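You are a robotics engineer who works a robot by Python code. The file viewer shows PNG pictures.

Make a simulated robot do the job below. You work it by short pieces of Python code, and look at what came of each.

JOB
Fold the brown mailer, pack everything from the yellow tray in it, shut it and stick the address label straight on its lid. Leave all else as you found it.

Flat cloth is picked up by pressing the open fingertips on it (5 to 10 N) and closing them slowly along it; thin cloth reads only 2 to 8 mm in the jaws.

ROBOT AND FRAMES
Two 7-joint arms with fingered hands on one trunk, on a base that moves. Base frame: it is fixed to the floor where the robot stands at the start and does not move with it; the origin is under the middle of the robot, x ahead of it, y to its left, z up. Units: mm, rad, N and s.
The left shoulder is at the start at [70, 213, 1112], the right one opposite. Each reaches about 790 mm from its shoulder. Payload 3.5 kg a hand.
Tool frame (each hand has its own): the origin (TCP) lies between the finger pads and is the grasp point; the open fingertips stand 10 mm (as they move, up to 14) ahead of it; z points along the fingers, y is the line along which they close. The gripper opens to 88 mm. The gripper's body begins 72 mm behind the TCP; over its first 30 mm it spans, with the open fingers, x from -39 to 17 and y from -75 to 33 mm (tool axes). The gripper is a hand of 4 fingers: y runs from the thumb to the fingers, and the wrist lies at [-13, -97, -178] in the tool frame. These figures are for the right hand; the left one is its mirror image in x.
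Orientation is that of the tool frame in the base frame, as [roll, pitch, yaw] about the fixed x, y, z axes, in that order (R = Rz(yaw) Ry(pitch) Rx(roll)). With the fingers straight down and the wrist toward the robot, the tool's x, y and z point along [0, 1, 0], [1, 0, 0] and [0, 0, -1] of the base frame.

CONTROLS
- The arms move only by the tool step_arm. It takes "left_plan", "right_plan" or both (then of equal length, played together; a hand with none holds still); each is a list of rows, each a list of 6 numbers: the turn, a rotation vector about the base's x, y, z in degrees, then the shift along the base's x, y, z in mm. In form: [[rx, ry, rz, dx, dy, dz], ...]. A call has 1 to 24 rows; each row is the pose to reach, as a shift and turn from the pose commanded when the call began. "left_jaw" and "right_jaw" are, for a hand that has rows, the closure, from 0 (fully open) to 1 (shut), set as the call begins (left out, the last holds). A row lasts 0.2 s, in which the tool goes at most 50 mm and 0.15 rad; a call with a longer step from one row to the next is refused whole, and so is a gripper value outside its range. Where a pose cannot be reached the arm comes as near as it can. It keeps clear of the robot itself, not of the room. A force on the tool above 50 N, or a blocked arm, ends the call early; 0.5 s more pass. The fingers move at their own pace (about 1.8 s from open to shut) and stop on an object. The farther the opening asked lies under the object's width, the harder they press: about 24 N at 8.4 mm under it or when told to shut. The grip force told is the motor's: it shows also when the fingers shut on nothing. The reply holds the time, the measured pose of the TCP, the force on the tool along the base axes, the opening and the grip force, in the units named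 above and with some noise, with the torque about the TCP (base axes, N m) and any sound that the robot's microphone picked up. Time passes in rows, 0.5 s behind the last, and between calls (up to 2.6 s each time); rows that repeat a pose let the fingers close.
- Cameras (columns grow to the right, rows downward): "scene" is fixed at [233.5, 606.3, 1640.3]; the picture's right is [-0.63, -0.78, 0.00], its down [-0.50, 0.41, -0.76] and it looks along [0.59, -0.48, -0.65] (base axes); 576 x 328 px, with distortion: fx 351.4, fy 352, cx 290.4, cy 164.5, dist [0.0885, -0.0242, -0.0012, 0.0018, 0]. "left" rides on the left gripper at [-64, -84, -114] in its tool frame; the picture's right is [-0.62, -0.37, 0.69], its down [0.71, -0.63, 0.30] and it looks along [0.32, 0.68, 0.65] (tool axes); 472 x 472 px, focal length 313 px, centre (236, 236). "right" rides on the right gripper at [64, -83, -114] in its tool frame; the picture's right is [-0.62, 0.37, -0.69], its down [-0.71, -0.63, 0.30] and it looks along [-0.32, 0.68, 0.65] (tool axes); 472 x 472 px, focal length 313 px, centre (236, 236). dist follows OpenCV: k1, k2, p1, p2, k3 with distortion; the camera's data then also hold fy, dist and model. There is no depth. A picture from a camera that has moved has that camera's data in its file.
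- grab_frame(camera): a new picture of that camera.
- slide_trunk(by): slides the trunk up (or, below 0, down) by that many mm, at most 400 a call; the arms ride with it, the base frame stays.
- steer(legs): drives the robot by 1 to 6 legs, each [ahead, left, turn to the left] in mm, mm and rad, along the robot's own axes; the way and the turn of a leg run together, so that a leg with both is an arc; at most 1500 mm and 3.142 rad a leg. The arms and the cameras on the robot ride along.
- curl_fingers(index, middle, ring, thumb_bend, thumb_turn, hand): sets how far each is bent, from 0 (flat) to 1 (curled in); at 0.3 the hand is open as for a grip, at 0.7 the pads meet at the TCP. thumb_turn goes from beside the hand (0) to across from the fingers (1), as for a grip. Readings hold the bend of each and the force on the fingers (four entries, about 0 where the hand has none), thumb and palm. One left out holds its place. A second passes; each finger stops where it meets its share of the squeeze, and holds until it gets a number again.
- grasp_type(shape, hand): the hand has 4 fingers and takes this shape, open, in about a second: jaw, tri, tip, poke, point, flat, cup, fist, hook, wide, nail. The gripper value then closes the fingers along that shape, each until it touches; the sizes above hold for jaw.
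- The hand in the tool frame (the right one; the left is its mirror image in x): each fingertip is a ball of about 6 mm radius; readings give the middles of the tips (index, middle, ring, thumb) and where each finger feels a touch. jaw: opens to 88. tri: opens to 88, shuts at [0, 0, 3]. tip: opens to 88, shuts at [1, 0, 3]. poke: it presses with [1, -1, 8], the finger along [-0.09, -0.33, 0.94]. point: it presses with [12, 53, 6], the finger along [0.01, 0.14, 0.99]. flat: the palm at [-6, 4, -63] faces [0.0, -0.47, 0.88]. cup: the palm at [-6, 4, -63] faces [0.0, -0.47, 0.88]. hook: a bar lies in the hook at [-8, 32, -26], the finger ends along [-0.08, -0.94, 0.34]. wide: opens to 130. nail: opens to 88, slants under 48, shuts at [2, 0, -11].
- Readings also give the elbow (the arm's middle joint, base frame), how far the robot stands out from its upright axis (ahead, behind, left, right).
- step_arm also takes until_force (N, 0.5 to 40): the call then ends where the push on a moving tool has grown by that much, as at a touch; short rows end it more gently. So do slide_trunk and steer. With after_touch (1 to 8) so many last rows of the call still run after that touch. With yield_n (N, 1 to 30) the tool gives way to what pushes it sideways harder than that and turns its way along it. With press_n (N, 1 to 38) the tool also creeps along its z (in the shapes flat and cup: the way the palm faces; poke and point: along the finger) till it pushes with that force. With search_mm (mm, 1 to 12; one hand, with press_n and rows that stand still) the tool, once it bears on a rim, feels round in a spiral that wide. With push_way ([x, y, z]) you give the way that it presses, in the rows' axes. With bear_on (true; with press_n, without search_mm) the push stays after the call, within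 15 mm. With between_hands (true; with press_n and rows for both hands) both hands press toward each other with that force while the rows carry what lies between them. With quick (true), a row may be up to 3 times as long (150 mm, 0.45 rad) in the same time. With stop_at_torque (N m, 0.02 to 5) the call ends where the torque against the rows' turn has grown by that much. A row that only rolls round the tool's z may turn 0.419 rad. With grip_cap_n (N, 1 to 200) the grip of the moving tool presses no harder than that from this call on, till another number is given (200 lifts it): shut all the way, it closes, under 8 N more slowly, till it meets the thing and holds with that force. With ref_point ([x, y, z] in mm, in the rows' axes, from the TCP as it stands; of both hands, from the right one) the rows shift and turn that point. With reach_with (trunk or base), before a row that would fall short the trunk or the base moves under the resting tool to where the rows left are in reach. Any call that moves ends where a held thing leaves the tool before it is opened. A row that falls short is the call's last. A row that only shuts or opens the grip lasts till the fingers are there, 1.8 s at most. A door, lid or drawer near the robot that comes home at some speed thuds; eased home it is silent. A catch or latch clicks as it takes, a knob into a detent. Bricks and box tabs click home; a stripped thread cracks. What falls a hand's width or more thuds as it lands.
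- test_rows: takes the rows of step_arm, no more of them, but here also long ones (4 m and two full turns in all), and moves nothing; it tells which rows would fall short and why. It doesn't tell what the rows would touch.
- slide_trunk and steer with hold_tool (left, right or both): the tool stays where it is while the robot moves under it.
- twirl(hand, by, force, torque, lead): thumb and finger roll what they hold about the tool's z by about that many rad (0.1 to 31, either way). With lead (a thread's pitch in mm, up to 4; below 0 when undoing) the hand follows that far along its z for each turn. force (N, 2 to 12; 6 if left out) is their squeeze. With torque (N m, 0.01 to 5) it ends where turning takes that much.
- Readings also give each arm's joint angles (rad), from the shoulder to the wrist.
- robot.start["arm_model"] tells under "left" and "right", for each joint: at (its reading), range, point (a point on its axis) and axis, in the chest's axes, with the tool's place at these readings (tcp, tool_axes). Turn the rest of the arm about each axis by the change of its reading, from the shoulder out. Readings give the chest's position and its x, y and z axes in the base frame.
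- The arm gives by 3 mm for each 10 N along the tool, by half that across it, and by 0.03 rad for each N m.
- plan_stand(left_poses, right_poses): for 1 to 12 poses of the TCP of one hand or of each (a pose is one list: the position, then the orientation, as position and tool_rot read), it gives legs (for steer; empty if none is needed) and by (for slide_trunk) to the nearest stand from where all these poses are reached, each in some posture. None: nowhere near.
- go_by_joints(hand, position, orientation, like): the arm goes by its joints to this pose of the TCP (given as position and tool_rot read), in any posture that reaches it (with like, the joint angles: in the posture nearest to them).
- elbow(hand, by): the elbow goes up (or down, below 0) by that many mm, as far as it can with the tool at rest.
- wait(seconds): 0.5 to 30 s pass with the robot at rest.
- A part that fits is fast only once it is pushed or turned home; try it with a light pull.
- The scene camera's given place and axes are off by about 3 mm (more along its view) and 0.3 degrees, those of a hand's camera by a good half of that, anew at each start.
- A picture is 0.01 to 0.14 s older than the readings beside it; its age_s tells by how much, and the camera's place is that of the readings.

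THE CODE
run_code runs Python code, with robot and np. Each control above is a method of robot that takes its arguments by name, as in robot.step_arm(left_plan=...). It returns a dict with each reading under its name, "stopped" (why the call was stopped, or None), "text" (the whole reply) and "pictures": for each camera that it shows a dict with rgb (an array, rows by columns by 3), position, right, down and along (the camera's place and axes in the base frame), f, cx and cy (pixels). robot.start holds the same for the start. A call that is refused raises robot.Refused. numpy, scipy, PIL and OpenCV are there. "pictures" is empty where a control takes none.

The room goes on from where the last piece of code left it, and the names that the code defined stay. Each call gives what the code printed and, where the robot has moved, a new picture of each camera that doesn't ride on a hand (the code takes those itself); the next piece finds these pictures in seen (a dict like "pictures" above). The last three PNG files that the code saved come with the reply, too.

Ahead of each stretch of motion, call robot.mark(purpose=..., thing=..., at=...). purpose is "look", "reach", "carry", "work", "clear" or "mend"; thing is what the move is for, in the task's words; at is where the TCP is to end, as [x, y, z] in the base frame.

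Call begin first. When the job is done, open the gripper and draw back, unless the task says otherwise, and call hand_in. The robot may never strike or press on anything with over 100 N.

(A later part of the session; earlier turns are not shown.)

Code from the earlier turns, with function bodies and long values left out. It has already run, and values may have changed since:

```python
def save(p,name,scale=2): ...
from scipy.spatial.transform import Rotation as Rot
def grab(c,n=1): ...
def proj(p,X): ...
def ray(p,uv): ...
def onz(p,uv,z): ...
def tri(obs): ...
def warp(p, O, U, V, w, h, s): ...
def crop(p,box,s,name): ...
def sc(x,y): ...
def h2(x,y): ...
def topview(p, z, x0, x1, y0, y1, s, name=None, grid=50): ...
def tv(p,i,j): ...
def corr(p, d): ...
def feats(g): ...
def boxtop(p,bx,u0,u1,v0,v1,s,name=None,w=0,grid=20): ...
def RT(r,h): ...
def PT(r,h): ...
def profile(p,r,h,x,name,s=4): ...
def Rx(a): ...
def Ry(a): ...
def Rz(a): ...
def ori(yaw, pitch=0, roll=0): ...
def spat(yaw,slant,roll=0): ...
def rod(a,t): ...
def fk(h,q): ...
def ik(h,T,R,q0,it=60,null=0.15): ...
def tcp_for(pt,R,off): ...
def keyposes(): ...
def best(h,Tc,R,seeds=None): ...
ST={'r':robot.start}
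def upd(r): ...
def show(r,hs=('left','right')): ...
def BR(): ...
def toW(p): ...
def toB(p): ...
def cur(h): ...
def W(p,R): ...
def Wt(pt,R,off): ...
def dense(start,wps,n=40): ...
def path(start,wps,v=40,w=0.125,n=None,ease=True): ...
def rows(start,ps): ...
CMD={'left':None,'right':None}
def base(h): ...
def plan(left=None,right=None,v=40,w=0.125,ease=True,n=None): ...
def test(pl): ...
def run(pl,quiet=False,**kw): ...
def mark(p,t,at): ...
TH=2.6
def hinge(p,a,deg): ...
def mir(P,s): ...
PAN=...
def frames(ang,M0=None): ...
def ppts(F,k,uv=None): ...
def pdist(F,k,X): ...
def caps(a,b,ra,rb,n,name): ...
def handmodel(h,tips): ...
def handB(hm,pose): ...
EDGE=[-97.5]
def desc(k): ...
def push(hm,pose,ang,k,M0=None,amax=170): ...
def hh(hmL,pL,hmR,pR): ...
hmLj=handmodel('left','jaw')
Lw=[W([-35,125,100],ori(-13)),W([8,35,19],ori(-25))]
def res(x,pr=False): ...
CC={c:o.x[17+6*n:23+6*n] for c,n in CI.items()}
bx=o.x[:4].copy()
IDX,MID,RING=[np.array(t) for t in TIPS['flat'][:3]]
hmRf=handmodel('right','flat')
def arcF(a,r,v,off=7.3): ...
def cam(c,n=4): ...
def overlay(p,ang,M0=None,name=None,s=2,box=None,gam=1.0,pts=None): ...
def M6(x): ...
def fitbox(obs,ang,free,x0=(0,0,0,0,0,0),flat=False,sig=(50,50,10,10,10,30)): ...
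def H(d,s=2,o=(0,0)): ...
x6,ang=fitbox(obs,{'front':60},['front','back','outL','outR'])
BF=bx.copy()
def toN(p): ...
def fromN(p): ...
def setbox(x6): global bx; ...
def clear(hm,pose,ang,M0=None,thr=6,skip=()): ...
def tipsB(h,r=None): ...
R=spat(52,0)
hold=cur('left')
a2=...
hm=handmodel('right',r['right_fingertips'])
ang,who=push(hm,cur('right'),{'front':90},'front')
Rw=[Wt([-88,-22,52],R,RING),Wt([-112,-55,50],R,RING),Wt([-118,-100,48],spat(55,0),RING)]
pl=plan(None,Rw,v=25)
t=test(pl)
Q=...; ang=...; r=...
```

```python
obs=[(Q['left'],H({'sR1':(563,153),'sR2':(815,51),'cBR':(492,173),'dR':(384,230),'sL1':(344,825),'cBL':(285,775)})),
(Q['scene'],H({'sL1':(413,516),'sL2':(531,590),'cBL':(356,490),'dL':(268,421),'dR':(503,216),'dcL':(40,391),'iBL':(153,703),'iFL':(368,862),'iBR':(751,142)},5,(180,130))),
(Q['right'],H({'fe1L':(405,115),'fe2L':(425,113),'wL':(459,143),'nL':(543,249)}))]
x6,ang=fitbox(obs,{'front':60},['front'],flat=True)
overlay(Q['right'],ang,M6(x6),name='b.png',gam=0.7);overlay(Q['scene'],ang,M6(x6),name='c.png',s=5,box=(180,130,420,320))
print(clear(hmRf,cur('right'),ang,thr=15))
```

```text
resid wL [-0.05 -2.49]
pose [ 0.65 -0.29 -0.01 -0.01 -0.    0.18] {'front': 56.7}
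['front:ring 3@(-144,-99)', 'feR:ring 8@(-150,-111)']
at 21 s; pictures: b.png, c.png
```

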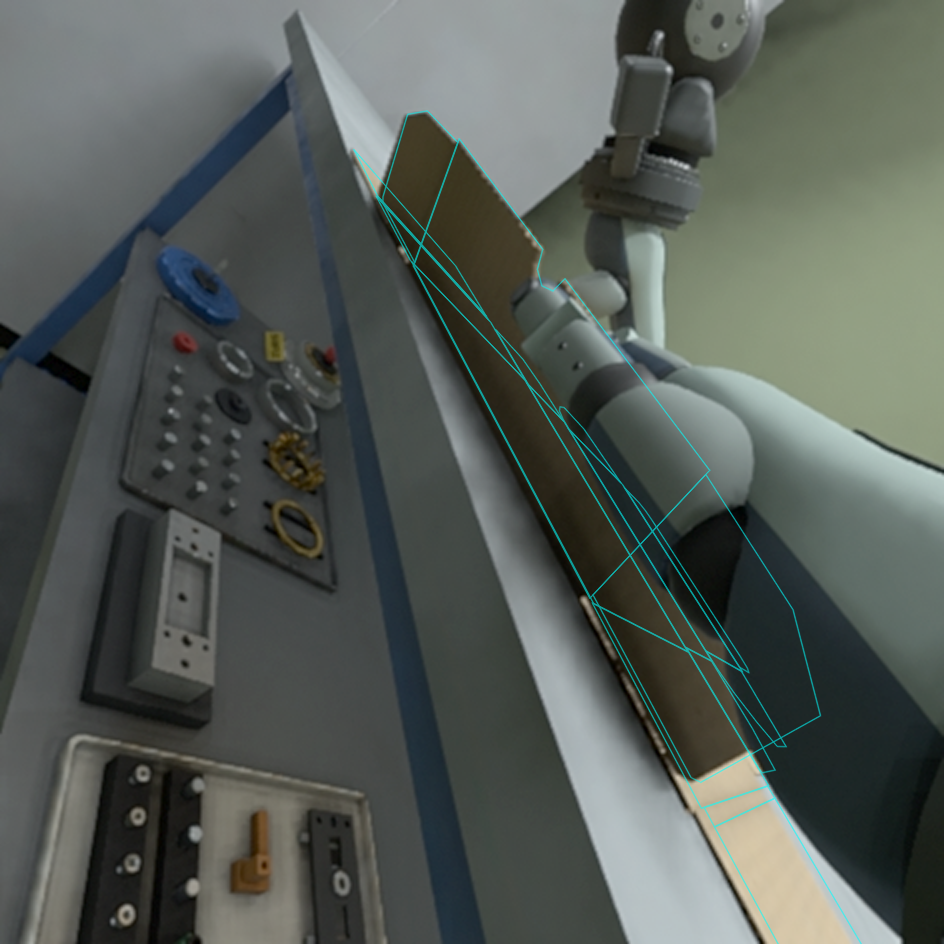

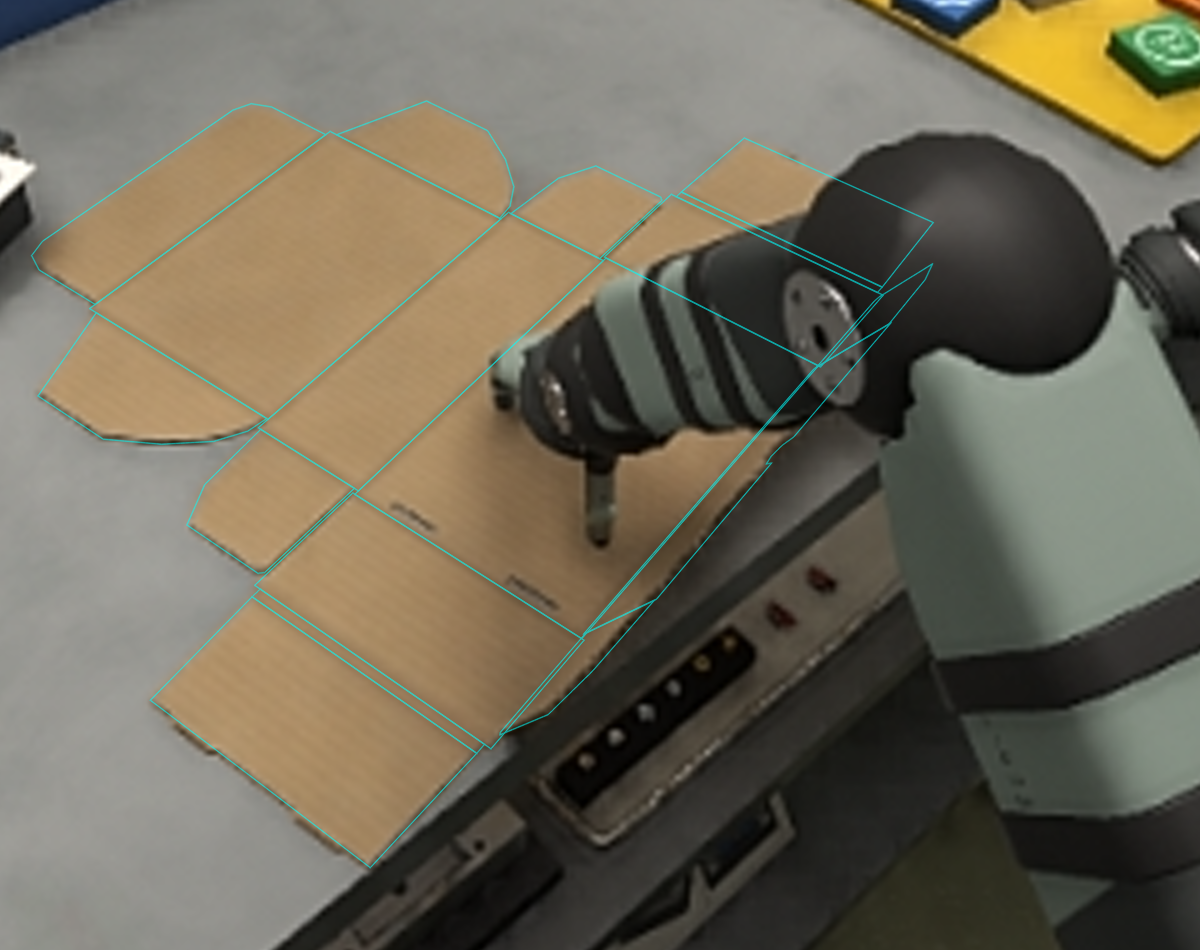

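```python
setbox(x6); ang={'front':57}
def yawB(R): 
    y=BR().T@R[:,1]; return np.degrees(np.arctan2(y[1],y[0]))
print(yawB(cur('left')[1]),toB(cur('left')[0]))
holdA=W([52,25,8],ori(-38))
Rw=[Wt([-112,-55,40],spat(54,0),RING)]+[Wt(arcF(a,54,v),spat(52,sl),RING) for a,v,sl in ((75,-30,0),(100,-22,3),(120,-20,9),(138,-20,15),(154,-20,20))]
pl=plan(None,Rw,v=15); t=test(pl); a2=dict(ang)
for p in pl['right']:
    a2,who=push(hmRf,p,a2,'front'); print(toB(p[0]+p[1]@RING).round(),a2,who,clear(hmRf,p,a2,skip=('front',)),clear(hmLj,holdA,a2,skip=('base','bench','back'),thr=15),hh(hmLj,holdA,hmRf,p))
T0,R0_=cur('left')
test(plan([(T0+[0,0,14],R0_),W([45,26,20],ori(-38)),W([52,25,12],ori(-38))],None));
```

```text
blank in bench frame [27.67  3.72  0.  ] 10.939442472384515
-35.38637787697879 [-6.15 30.84  6.16]
11 rows: every row is in reach
right fingertips at the last pose, as now bent (base frame): [[675.0, 148.0, 915.0], [696.0, 148.0, 912.0], [709.0, 131.0, 910.0], [639.0, 125.0, 928.0]]
[-119.  -92.   45.] {'front': 57} None [] [] cam-middle 123
[-117.  -79.   42.] {'front': 57} None [] [] cam-middle 115
[-115.  -65.   40.] {'front': 57} None [] [] cam-middle 107
[-111.  -52.   40.] {'front': 59} front:ring@(-130,-52) [] [] cam-middle 98
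[-105.  -40.   44.] {'front': 66} front:ring@(-129,-40) [] [] cam-middle 86
[-98. -30.  49.] {'front': 75} front:ring@(-131,-30) [] [] cam-middle 74
[-85. -24.  52.] {'front': 90} front:ring@(-130,-24) [] [] cam-middle 63
[-69. -21.  53.] {'front': 106} front:ring@(-131,-21) [] [] cam-middle 57
[-53. -20.  48.] {'front': 124} front:ring@(-131,-20) [] [] cam-middle 60
[-37. -20.  36.] {'front': 144} front:ring@(-131,-20) [] [] thumb1-middle 65
[-31. -20.  29.] {'front': 154} front:ring@(-131,-20) [] [] thumb1-middle 62
2 rows: every row is in reach
left fingertips at the last pose, as now bent (base frame): [[818.0, 173.0, 877.0], [825.0, 185.0, 875.0], [830.0, 198.0, 879.0], [730.0, 218.0, 882.0]]
at 23 s; pictures: scene
```

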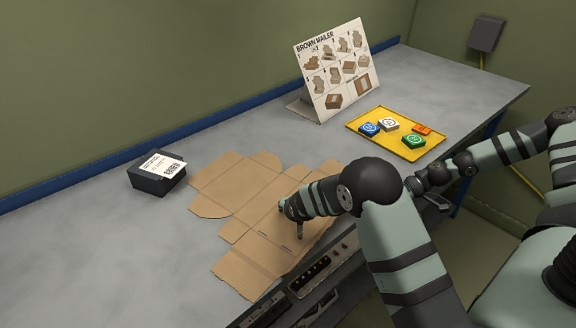

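```python
import re,json
def cmdtips(h):
    t=robot.test_rows(**{h+'_plan':[[0]*6]})['text']; m=re.search(h+r' fingertips at the last pose.*?: (\[\[.*\]\])',t); return np.array(json.loads(m.group(1)))
def cmdpose(h):
    r=ST['r']; Wp=cmdtips(h); Lp=np.array(r[h+'_fingertips']); T,Rm=cur(h)
    Rc=LASTR.get(h,Rm)
    return Wp.mean(0)-Rc@Lp.mean(0),Rc
LASTR={'left':Lw[-1][1]}
print('right cmd-meas',cmdpose('right')[0]-cur('right')[0],'left',cmdpose('left')[0]-cur('left')[0])
def press(h,n,rowsn=5):
    r=upd(robot.step_arm(**{h+'_plan':[[0]*6]*rowsn},press_n=n,bear_on=True)); CMD[h]=None; show(r,(h,)); print(r[h+'_bend'],tipsB(h).round(1).tolist()); return r
CMD['left']=cmdpose('left'); T0,R0_=CMD['left']
Lw=[(np.r_[T0[:2],BF[2]+17],R0_),W([40,27,19],ori(-38)),W([52,25,10],ori(-38))]
mark('reach','hold the brown mailer base farther back',Lw[-1][0])
r=run(plan(Lw,None,v=22),left_jaw=0.0); LASTR['left']=Lw[-1][1]
mark('work','hold the brown mailer base down',toW([52,25,7]))
press('left',24)
Q={c:cam(c,2) for c in CC}
overlay(Q['left'],ang,name='a.png');overlay(Q['scene'],ang,name='c.png',s=5,box=(180,130,420,320));
```

```text
right cmd-meas [ 2.09 -0.12 -0.08] left [ -5.77  -0.11 -15.38]
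t 27.4 stopped None
  left pos [781.5 198.7 894.8] box [52.56 26.06 10.76] F [0.4, 0.2, -0.4] T [0.01, 0.01, -0.01] w 83.4 ff [0.1, 0.0, 0.0, 0.0, 0.1, 0.0] q [ 2.19 -0.17  0.15  1.38 -0.14 -0.18 -0.19]
  right pos [595.7 -12.7 877.2] box [-179.23 -133.57   -6.84] F [-0.7, -0.5, 0.0] T [-0.03, 0.05, 0.01] w 80.7 ff [0.0, 0.0, 0.0, 0.0, 0.1, 0.1] q [ 2.18  1.16  0.38  2.12 -0.16 -0.28 -1.83]
  TEXT: left joints allow a turn about the tool's z of: [1.047, -0.524]
  err left [0.56 1.06 0.76] [-0.07  0.13  0.1 ]
t 28.9 stopped None
  left pos [783.8 196.3 890. ] box [54.2  23.17  5.96] F [-6.3, 0.7, 23.6] T [-0.18, -0.74, -0.01] w 86.5 ff [0.0, 19.5, 0.0, 0.0, 4.2, 0.0] q [ 2.17 -0.17  0.14  1.37 -0.14 -0.13 -0.2 ]
  TEXT: left joints allow a turn about the tool's z of: [1.047, -0.698]
[0.3, 0.32, 0.3, 0.27, 0.97] [[89.7, -10.8, 5.9], [97.8, 1.6, 5.0], [107.8, 10.4, 8.5], [13.1, 55.0, 2.5]]
at 29 s; pictures: scene, a.png, c.png
```

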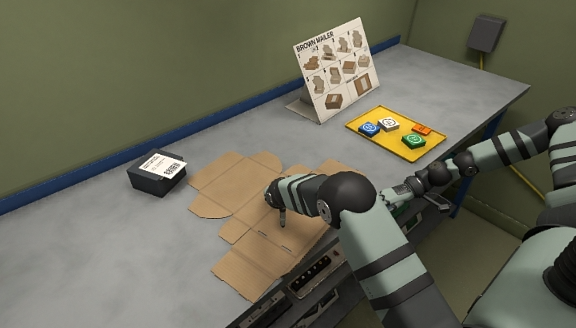

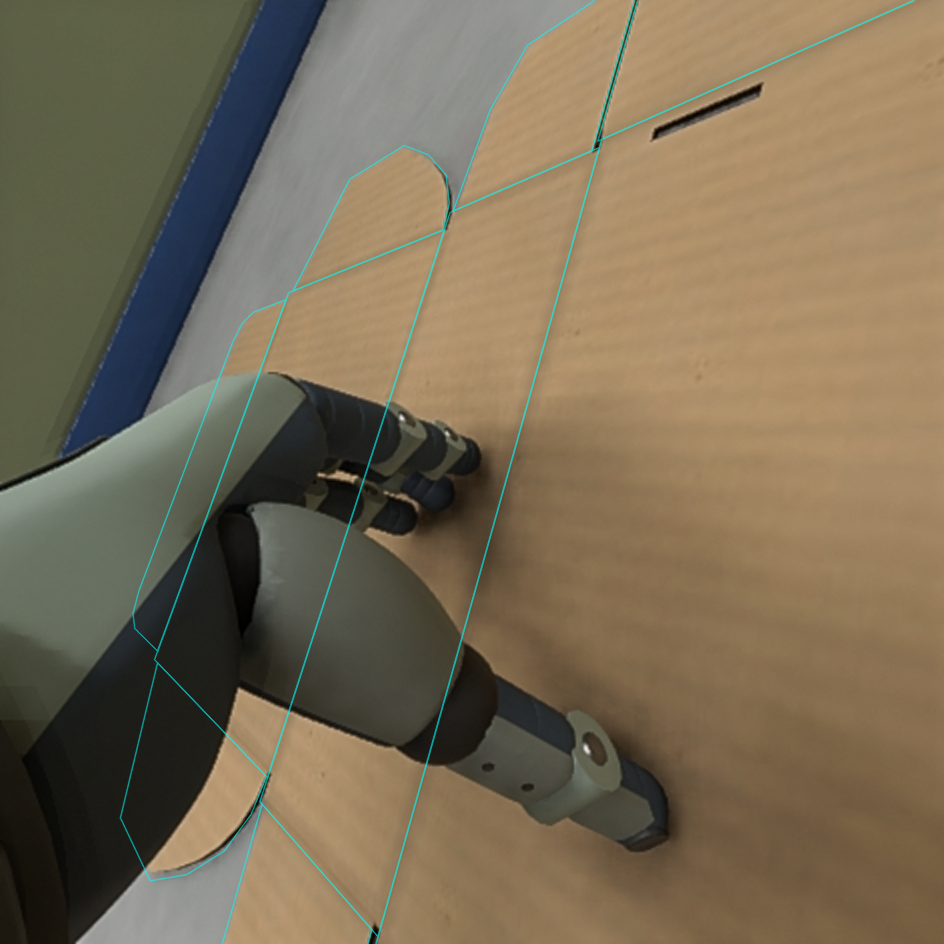

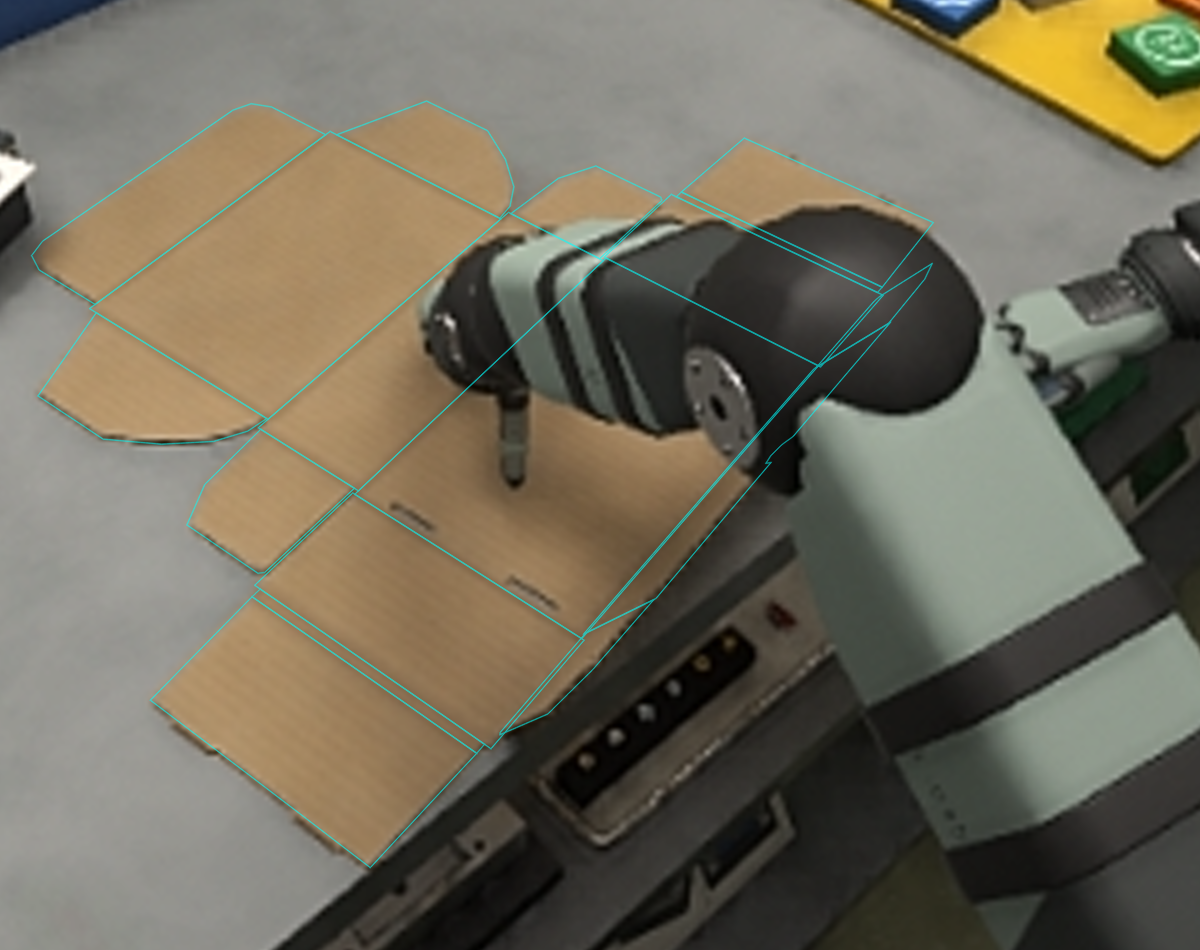

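```python
CMD['right']=None
pl=plan(None,Rw,v=15); pl['right']+=[pl['right'][-1]]*2
mark('work','crease the brown mailer front wall',Rw[-1][0])
r=run(pl); print(r.get('right_mean force'),tipsB('right'),tipsB('left'))
Q={c:cam(c,2) for c in CC}
hm=handmodel('right',r['right_fingertips']); ang,who=push(hm,cur('right'),{'front':125},'front'); print(ang,who)
overlay(Q['left'],ang,name='a.png');overlay(Q['right'],ang,name='b.png');overlay(Q['scene'],ang,name='c.png',s=5,box=(180,130,420,320));
```

```text
t 32.0 stopped None
  left pos [782.9 197.  889.8] box [53.5  24.07  5.76] F [-0.8, 2.1, 22.2] T [0.05, -0.09, 0.0] w 79.8 ff [0.1, 11.5, 0.0, 0.0, 10.6, 0.0] q [ 2.15 -0.17  0.14  1.35 -0.13 -0.15 -0.2 ]
  right pos [655.   72.4 885.5] box [-100.95  -65.53    1.46] F [-8.7, -5.3, 5.3] T [0.6, -0.7, 0.28] w 80.7 ff [0.1, 1.3, 9.2, 0.0, 0.1, 0.1] q [ 2.12  0.62  0.63  1.91  0.05 -0.1  -1.37]
  TEXT: right joints allow a turn about the tool's z of: [2.967, -2.618]
  err right [-0.4  -0.22  3.43] [ 1.58 -1.38  0.3 ]
[-7.98, -4.82, 5.49] [[ -62.51    1.31   35.74]
 [ -41.85   -2.61   32.55]
 [ -32.64  -18.17   41.2 ]
 [-103.38  -12.25   48.06]] [[ 89.11  -9.85   4.88]
 [103.7   -1.8    5.23]
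 [107.12  11.34   7.52]
 [ 14.8   54.09   4.2 ]]
{'front': 145} front:middle@(-125,-3)
at 32 s; pictures: scene, a.png, b.png, c.png
```

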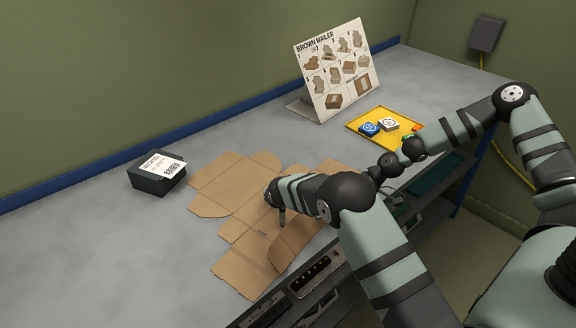

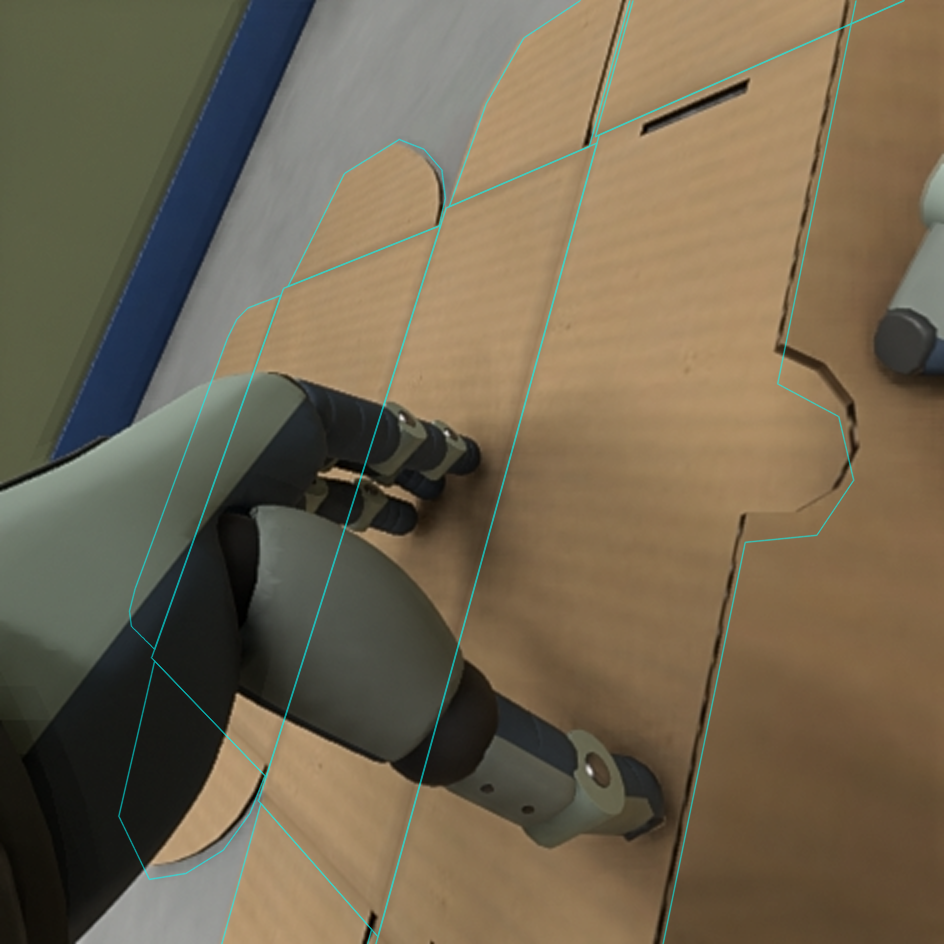

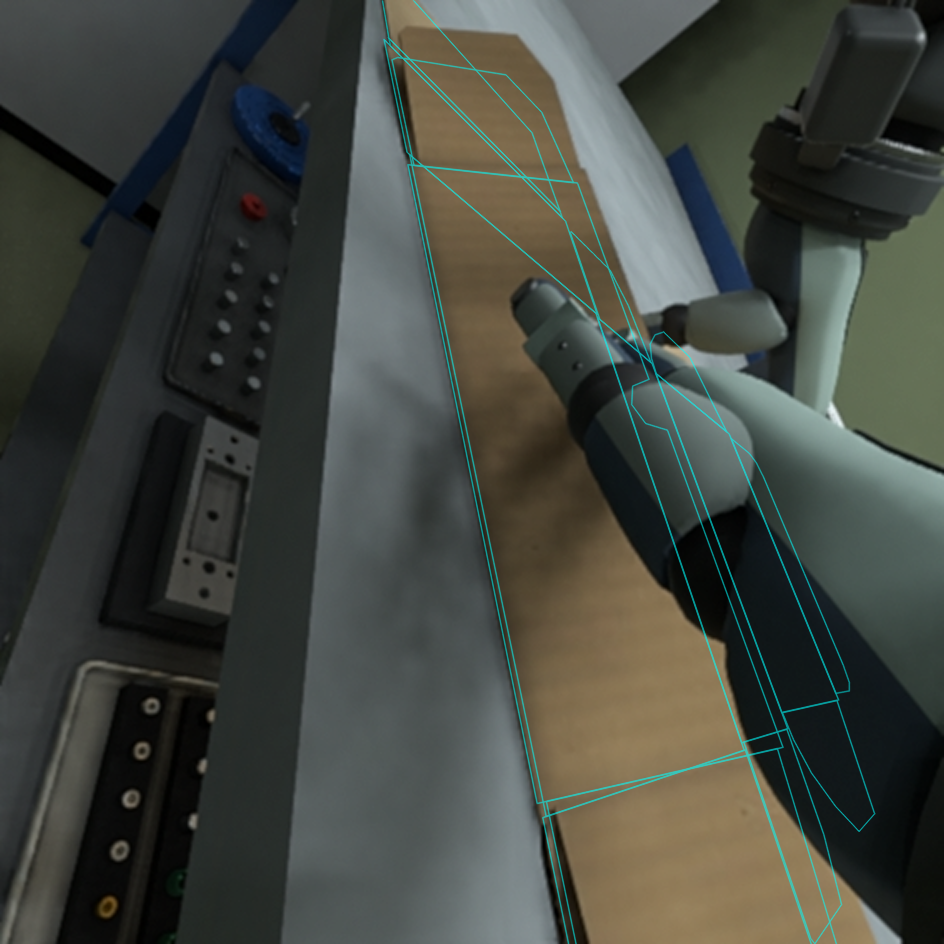

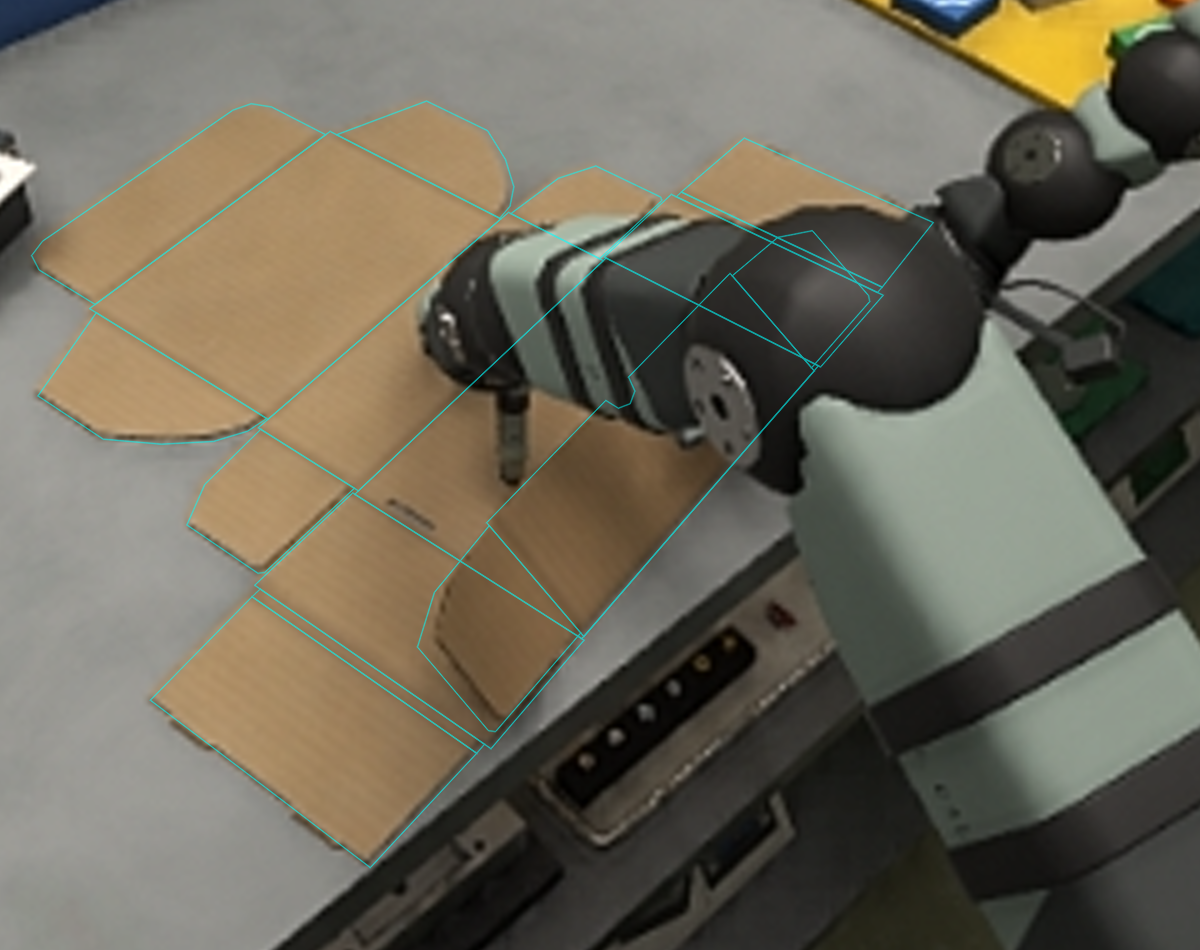

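```python
obs=[(Q['left'],H({'sR1':(695,107),'cBR':(586,147),'dR':(438,226),'cBL':(373,913),'dL':(264,767),'nR':(778,347),'nL':(744,515)})),
(Q['scene'],H({'sL1':(411,514),'cBL':(354,488),'dL':(266,419),'dR':(501,216),'dcL':(40,390),'iBL':(153,701),'iFL':(368,860),'iBR':(751,141),'fe1L':(436,636),'wL':(490,521)},5,(180,130))),
(Q['right'],H({'fe1L':(519,36),'fe2L':(552,80),'wL':(583,169),'fe0L':(402,30)}))]
x6,ang=fitbox(obs,{'front':140},['front','feL'],flat=True)
print(ST['r']['right_touch'] if 'right_touch' in ST['r'] else None)
overlay(Q['right'],ang,M6(x6),name='b.png',gam=0.7);
```

```text
resid cBR [ 0.34 -2.37]
  resid cBL [-1.31  3.65]
  resid wL [2.6  1.55]
pose [ 2.41 -1.79 -0.01 -0.    0.02  0.07] {'front': 138.7, 'feL': -11.5}
[None, [-10.8, 91.8, -13.1], [-28.1, 89.3, -22.3], None]
at 32 s; pictures: b.png
```

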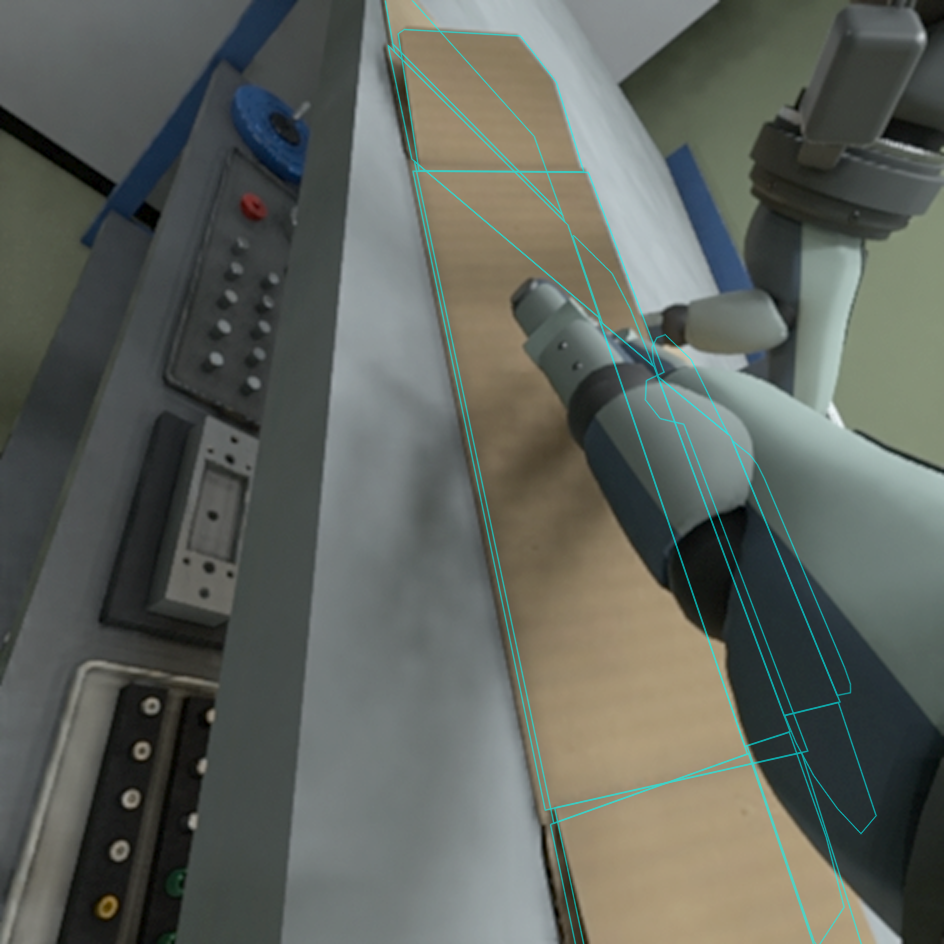

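```python
Rw=[Wt(arcF(a,56,v),spat(52,sl),RING) for a,v,sl in ((125,-20,15),(100,-24,8))]+[Wt([-108,-50,50],spat(54,5),RING),Wt([-118,-100,48],spat(56,5),RING)]
pl=plan(None,Rw,v=25); t=test(pl)
if 'every row' in t['text']:
    mark('clear','brown mailer front wall',Rw[-1][0])
    r=run(pl)
    Q={c:cam(c,2) for c in CC}; ang={'front':85}
    overlay(Q['left'],ang,name='a.png');overlay(Q['right'],ang,name='b.png');overlay(Q['scene'],ang,name='c.png',s=5,box=(180,130,420,320));
```

```text
7 rows: every row is in reach
right fingertips at the last pose, as now bent (base frame): [[616.0, 45.0, 931.0], [637.0, 47.0, 931.0], [651.0, 34.0, 932.0], [580.0, 18.0, 935.0]]
t 36.4 stopped None
  left pos [787.7 196.9 890.6] box [58.13 22.8   6.56] F [1.0, -1.2, 24.4] T [-0.12, -0.48, 0.04] w 79.9 ff [0.0, 17.0, 0.1, 0.0, 7.2, 0.0] q [ 2.15 -0.17  0.14  1.35 -0.14 -0.12 -0.2 ]
  right pos [602.9 -23.4 879.3] box [-174.86 -145.71   -4.74] F [0.2, -0.4, 0.5] T [0.0, 0.0, 0.0] w 80.7 ff [0.0, 0.1, 0.1, 0.1, 0.0, 0.1] q [ 2.2   1.12  0.4   2.07 -0.07 -0.31 -1.78]
  TEXT: right joints allow a turn about the tool's z of: [1.222, -2.269]
  err right [ 3.13 -4.52 -2.61] [ 0.3  -0.05 -0.33]
at 37 s; pictures: scene, a.png, b.png, c.png
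```

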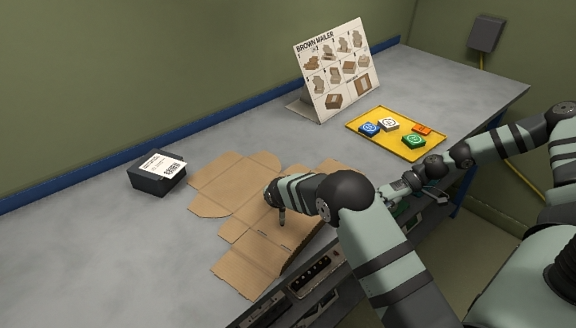

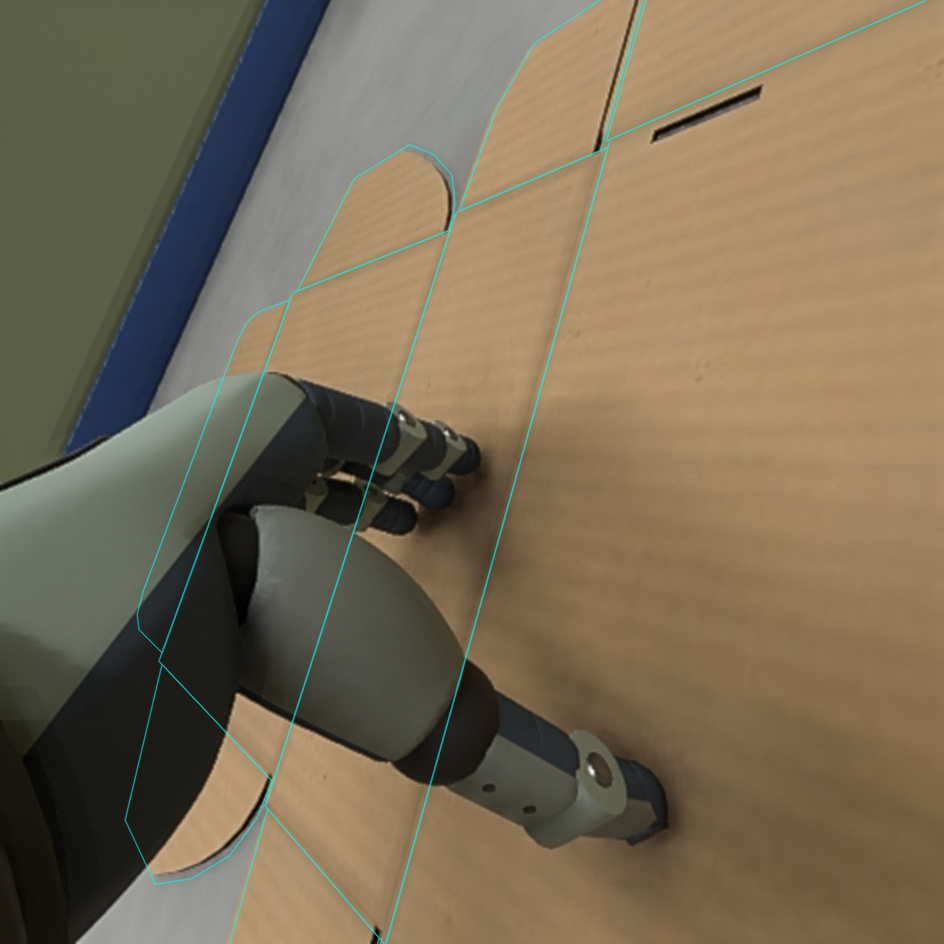

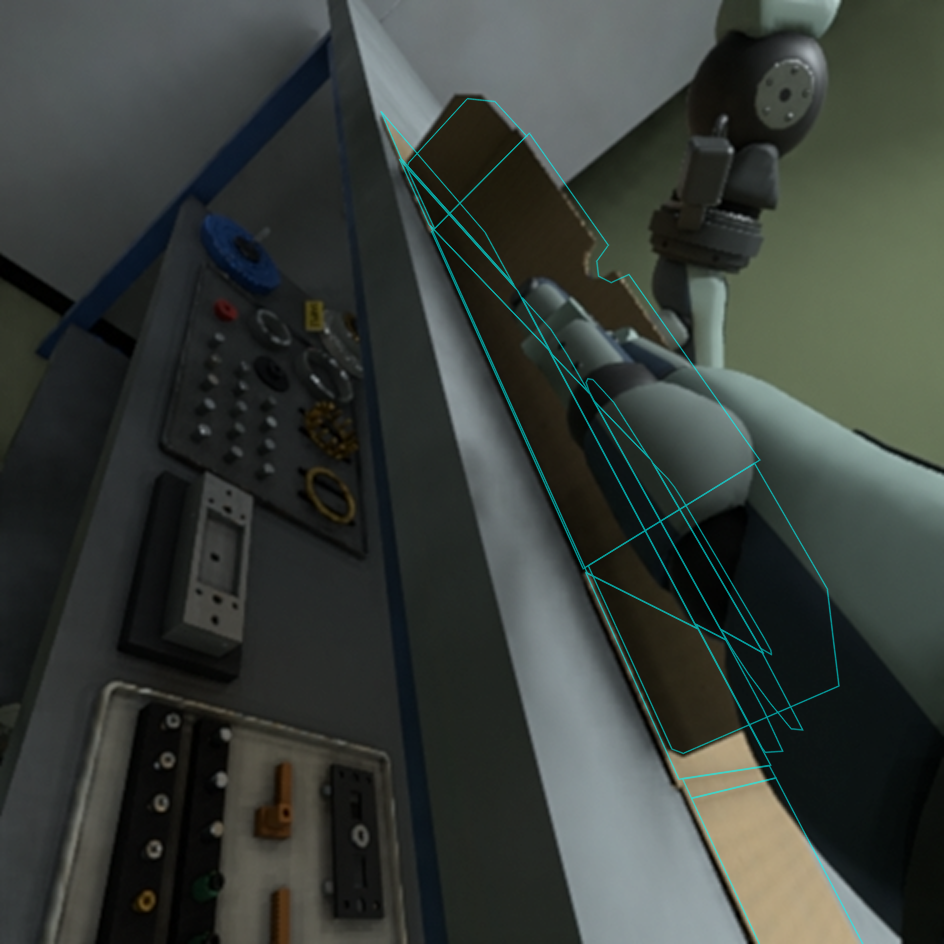

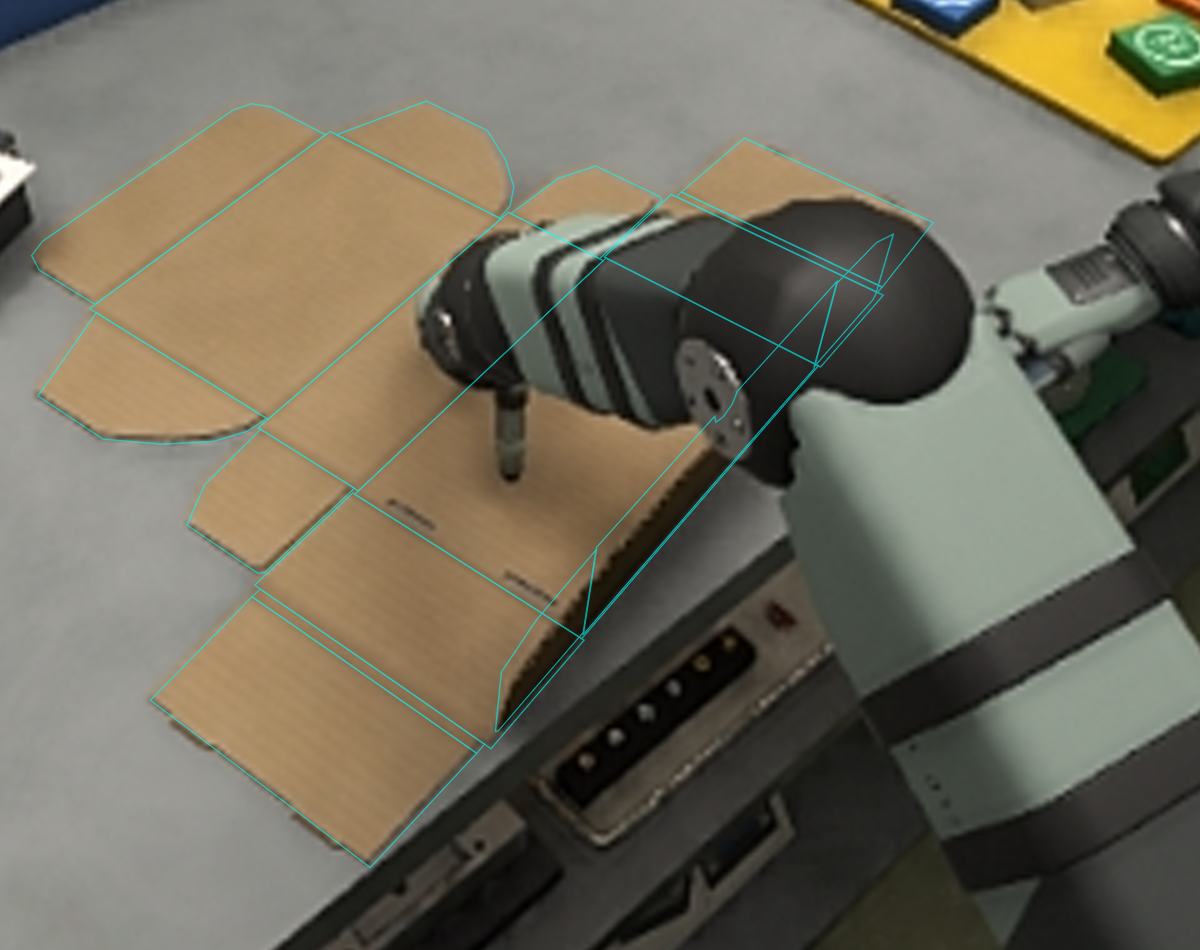

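```python
obs=[(Q['left'],H({'sR1':(707,114),'cBR':(597,151),'dR':(447,231),'cBL':(377,928),'dL':(270,775)})),
(Q['scene'],H({'sL1':(410,513),'sL2':(528,587),'cBL':(353,487),'dL':(265,419),'dR':(500,216),'dcL':(39,390),'iBL':(152,700),'iFL':(367,860),'iBR':(750,141)},5,(180,130))),
(Q['right'],H({'fe1L':(457,95),'fe2L':(483,95),'wL':(518,129),'nL':(597,238)}))]
x6,ang=fitbox(obs,{'front':80},['front','feL'],flat=True)
setbox(x6)
```

```text
resid wL [ 0.93 -2.42]
pose [ 2.75 -1.01 -0.03 -0.01  0.01 -0.05] {'front': 76.5, 'feL': -1.2}
blank in bench frame [30.57  3.25  0.  ] 10.88694989136672
at 37 s; pictures: none, as the robot has not moved
```

```python
ang={'front':76.5}
def N(p,R): return fromN(p),Rz(np.degrees(BF[3]))@R
def Nt(pt,R,off): return N(np.array(pt,float)-R@np.array(off,float),R)
def B2W():
    M=np.eye(4);M[:3,:3]=BR();M[:3,3]=bx[:3];return M
def rigid(pose,Rm,c,t=(0,0,0)): return c+Rm@(pose[0]-c)+np.array(t,float),Rm@pose[1]
CMD['left']=cmdpose('left'); CMD['right']=None; T0,R0_=CMD['left']
holdB=W([-13,25,11],ori(-25,1))
Lw=[(np.r_[T0[:2],BF[2]+18],R0_),W([-2,25,20],ori(-27,1)),holdB]
Rw=[Wt([-140,-190,55],spat(66,8),MID),Wt([-120,-250,62],spat(74,9),MID),Nt([10,-262,62],spat(84,9),MID),Nt([64,-240,45],spat(88,9),MID)]
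pl=plan(Lw,Rw,v=40); t=test(pl)
for pL,pR in zip(pl['left'],pl['right']): print(clear(hmLj,pL,ang,thr=10,skip=('bench',)),clear(hmRf,pR,ang,thr=12))
# look ahead: pull and rock
tgt=fromN([-78.5,3,0]); dth=np.degrees(BF[3]-bx[3]); VB=Rz(np.degrees(BF[3]))[:,1]; Ep=fromN([EDGE[0],0,-TH])
h0=W([-13,25,7],ori(-25,1)); pulled=rigid(h0,Rz(dth),bx[:3],tgt-bx[:3])
rock=lambda pose,a: rigid(pose,Rot.from_rotvec(-VB*np.radians(a)).as_matrix(),Ep)
test(plan(Lw+[pulled,rock(pulled,11),rock(pulled,22)],None));
test(plan(None,Rw+[Nt([64,-205,8],spat(88,6),MID),Nt([64,-100,6],spat(88,5),MID)]));
```

```text
9 rows: right hand would fall short: row 9 (row 9: the arm is stretched; short by 14.0 mm and 0.017 rad; no clear posture reaches the last pose from here; it does with the base 100.0 mm ahead and 0.0 to the left; it does with the tool turned by [0.017, -0.489, -0.175] rad about the base axes; with reach_with the robot looks for a place from which the rows are in reach)
left fingertips at the last pose, as now bent (base frame): [[768.0, 167.0, 894.0], [771.0, 181.0, 893.0], [775.0, 194.0, 896.0], [671.0, 191.0, 894.0]]
right fingertips at the last pose, as now bent (base frame): [[767.0, -87.0, 931.0], [786.0, -78.0, 930.0], [804.0, -85.0, 931.0], [744.0, -125.0, 938.0]]
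['base:thumb -5@(12,55)', 'back:index -6@(84,-7)'] []
['base:thumb 3@(10,57)', 'back:middle 1@(95,3)'] []
['back:middle 10@(91,4)'] []
[] []
[] []
[] []
[] []
['base:middle 7@(40,11)'] []
['base:middle 3@(36,12)'] []
10 rows: every row is in reach
left fingertips at the last pose, as now bent (base frame): [[654.0, 155.0, 907.0], [659.0, 168.0, 908.0], [663.0, 180.0, 913.0], [569.0, 197.0, 874.0]]
13 rows: right hand would fall short: row 8, 9, 10 (row 8: the arm is stretched; short by 8.0 mm and 0.017 rad; another posture of the arm reaches the last pose; with reach_with the robot looks for a place from which the rows are in reach)
right fingertips at the last pose, as now bent (base frame): [[759.0, 53.0, 892.0], [778.0, 62.0, 891.0], [796.0, 55.0, 891.0], [736.0, 15.0, 896.0]]
at 39 s; pictures: scene
```

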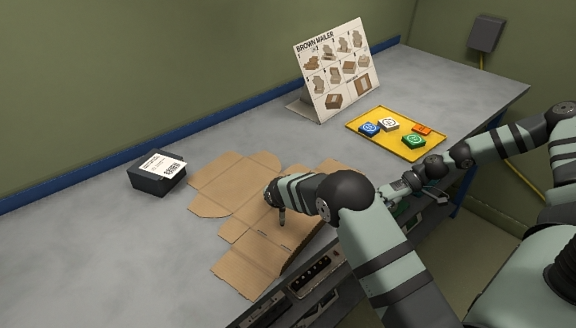

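```python
VS=35
Rw=[Wt([-140,-190,55],spat(66,8),MID),Wt([-120,-240,62],spat(72,9),MID),Nt([10,-235,62],spat(78,9),MID),Nt([60,-210,48],spat(80,9),MID)]
pl=plan(Lw,Rw,v=40); t=test(pl)
for pL,pR in zip(pl['left'],pl['right']): print(clear(hmRf,pR,ang,thr=15))
tgt=fromN([-78.5,VS,0]); pulled=rigid(h0,Rz(dth),bx[:3],tgt-bx[:3])
t2=test(plan(Lw+[pulled,rock(pulled,11),rock(pulled,22)],None))
t3=test(plan(None,Rw+[Nt([62,VS-200,8],spat(82,6),MID),Nt([62,VS-100,6],spat(88,5),MID)]))
if all('every row' in x['text'] for x in (t,t2,t3)):
    mark('reach','brown mailer base near the front wall',holdB[0])
    r=run(pl,left_jaw=0.0); LASTR['left']=holdB[1]
    mark('work','hold the brown mailer base down',h0[0])
    press('left',13)
    Q={c:cam(c,2) for c in CC}
    overlay(Q['left'],ang,name='a.png');overlay(Q['right'],ang,name='b.png');
```

```text
9 rows: every row is in reach
left fingertips at the last pose, as now bent (base frame): [[768.0, 167.0, 894.0], [772.0, 180.0, 893.0], [775.0, 194.0, 896.0], [672.0, 191.0, 894.0]]
right fingertips at the last pose, as now bent (base frame): [[760.0, -55.0, 934.0], [780.0, -48.0, 933.0], [797.0, -58.0, 934.0], [732.0, -89.0, 941.0]]
[]
[]
[]
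[]
[]
[]
[]
[]
[]
10 rows: every row is in reach
left fingertips at the last pose, as now bent (base frame): [[652.0, 187.0, 907.0], [658.0, 199.0, 908.0], [662.0, 212.0, 913.0], [568.0, 229.0, 874.0]]
13 rows: every row is in reach
right fingertips at the last pose, as now bent (base frame): [[755.0, 87.0, 892.0], [774.0, 97.0, 891.0], [792.0, 90.0, 891.0], [732.0, 49.0, 896.0]]
t 44.5 stopped None
  left pos [721.3 182.1 893.5] box [-12.65  25.67   9.46] F [0.1, 0.0, 0.8] T [0.0, 0.02, -0.04] w 87.9 ff [0.0, 0.0, 0.0, 0.0, 0.0, 0.0] q [ 2.35 -0.2   0.33  1.72  0.15  0.05  0.04]
  right pos [ 761.4 -123.5  889. ] box [ -48.09 -280.51    4.96] F [0.1, -0.4, -0.6] T [0.01, 0.03, -0.05] w 80.7 ff [0.0, 0.1, 0.0, 0.1, 0.1, 0.0] q [ 1.75  0.77  0.76  0.92 -0.15 -1.21 -1.71]
  TEXT: left joints allow a turn about the tool's z of: [2.094, -0.349] | right joints allow a turn about the tool's z of: [3.142, -0.349]
  err left [ 0.35  0.67 -1.54] [0.01 0.05 0.1 ]
  err right [0.03 4.39 1.63] [0.18 0.09 0.24]
t 46.0 stopped None
  left pos [722.  182.  889.7] box [-11.99  25.4    5.66] F [-3.9, 0.7, 14.1] T [0.01, -0.34, 0.06] w 83.0 ff [0.0, 10.5, 0.0, 0.0, 3.0, 0.0] q [ 2.33 -0.2   0.33  1.71  0.15  0.08  0.04]
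  TEXT: left joints allow a turn about the tool's z of: [2.094, -0.349]
[0.3, 0.31, 0.3, 0.3, 0.97] [[30.3, 0.3, 5.6], [36.4, 13.0, 4.5], [43.1, 25.0, 8.0], [-58.6, 47.3, 2.7]]
at 46 s; pictures: scene, a.png, b.png
```

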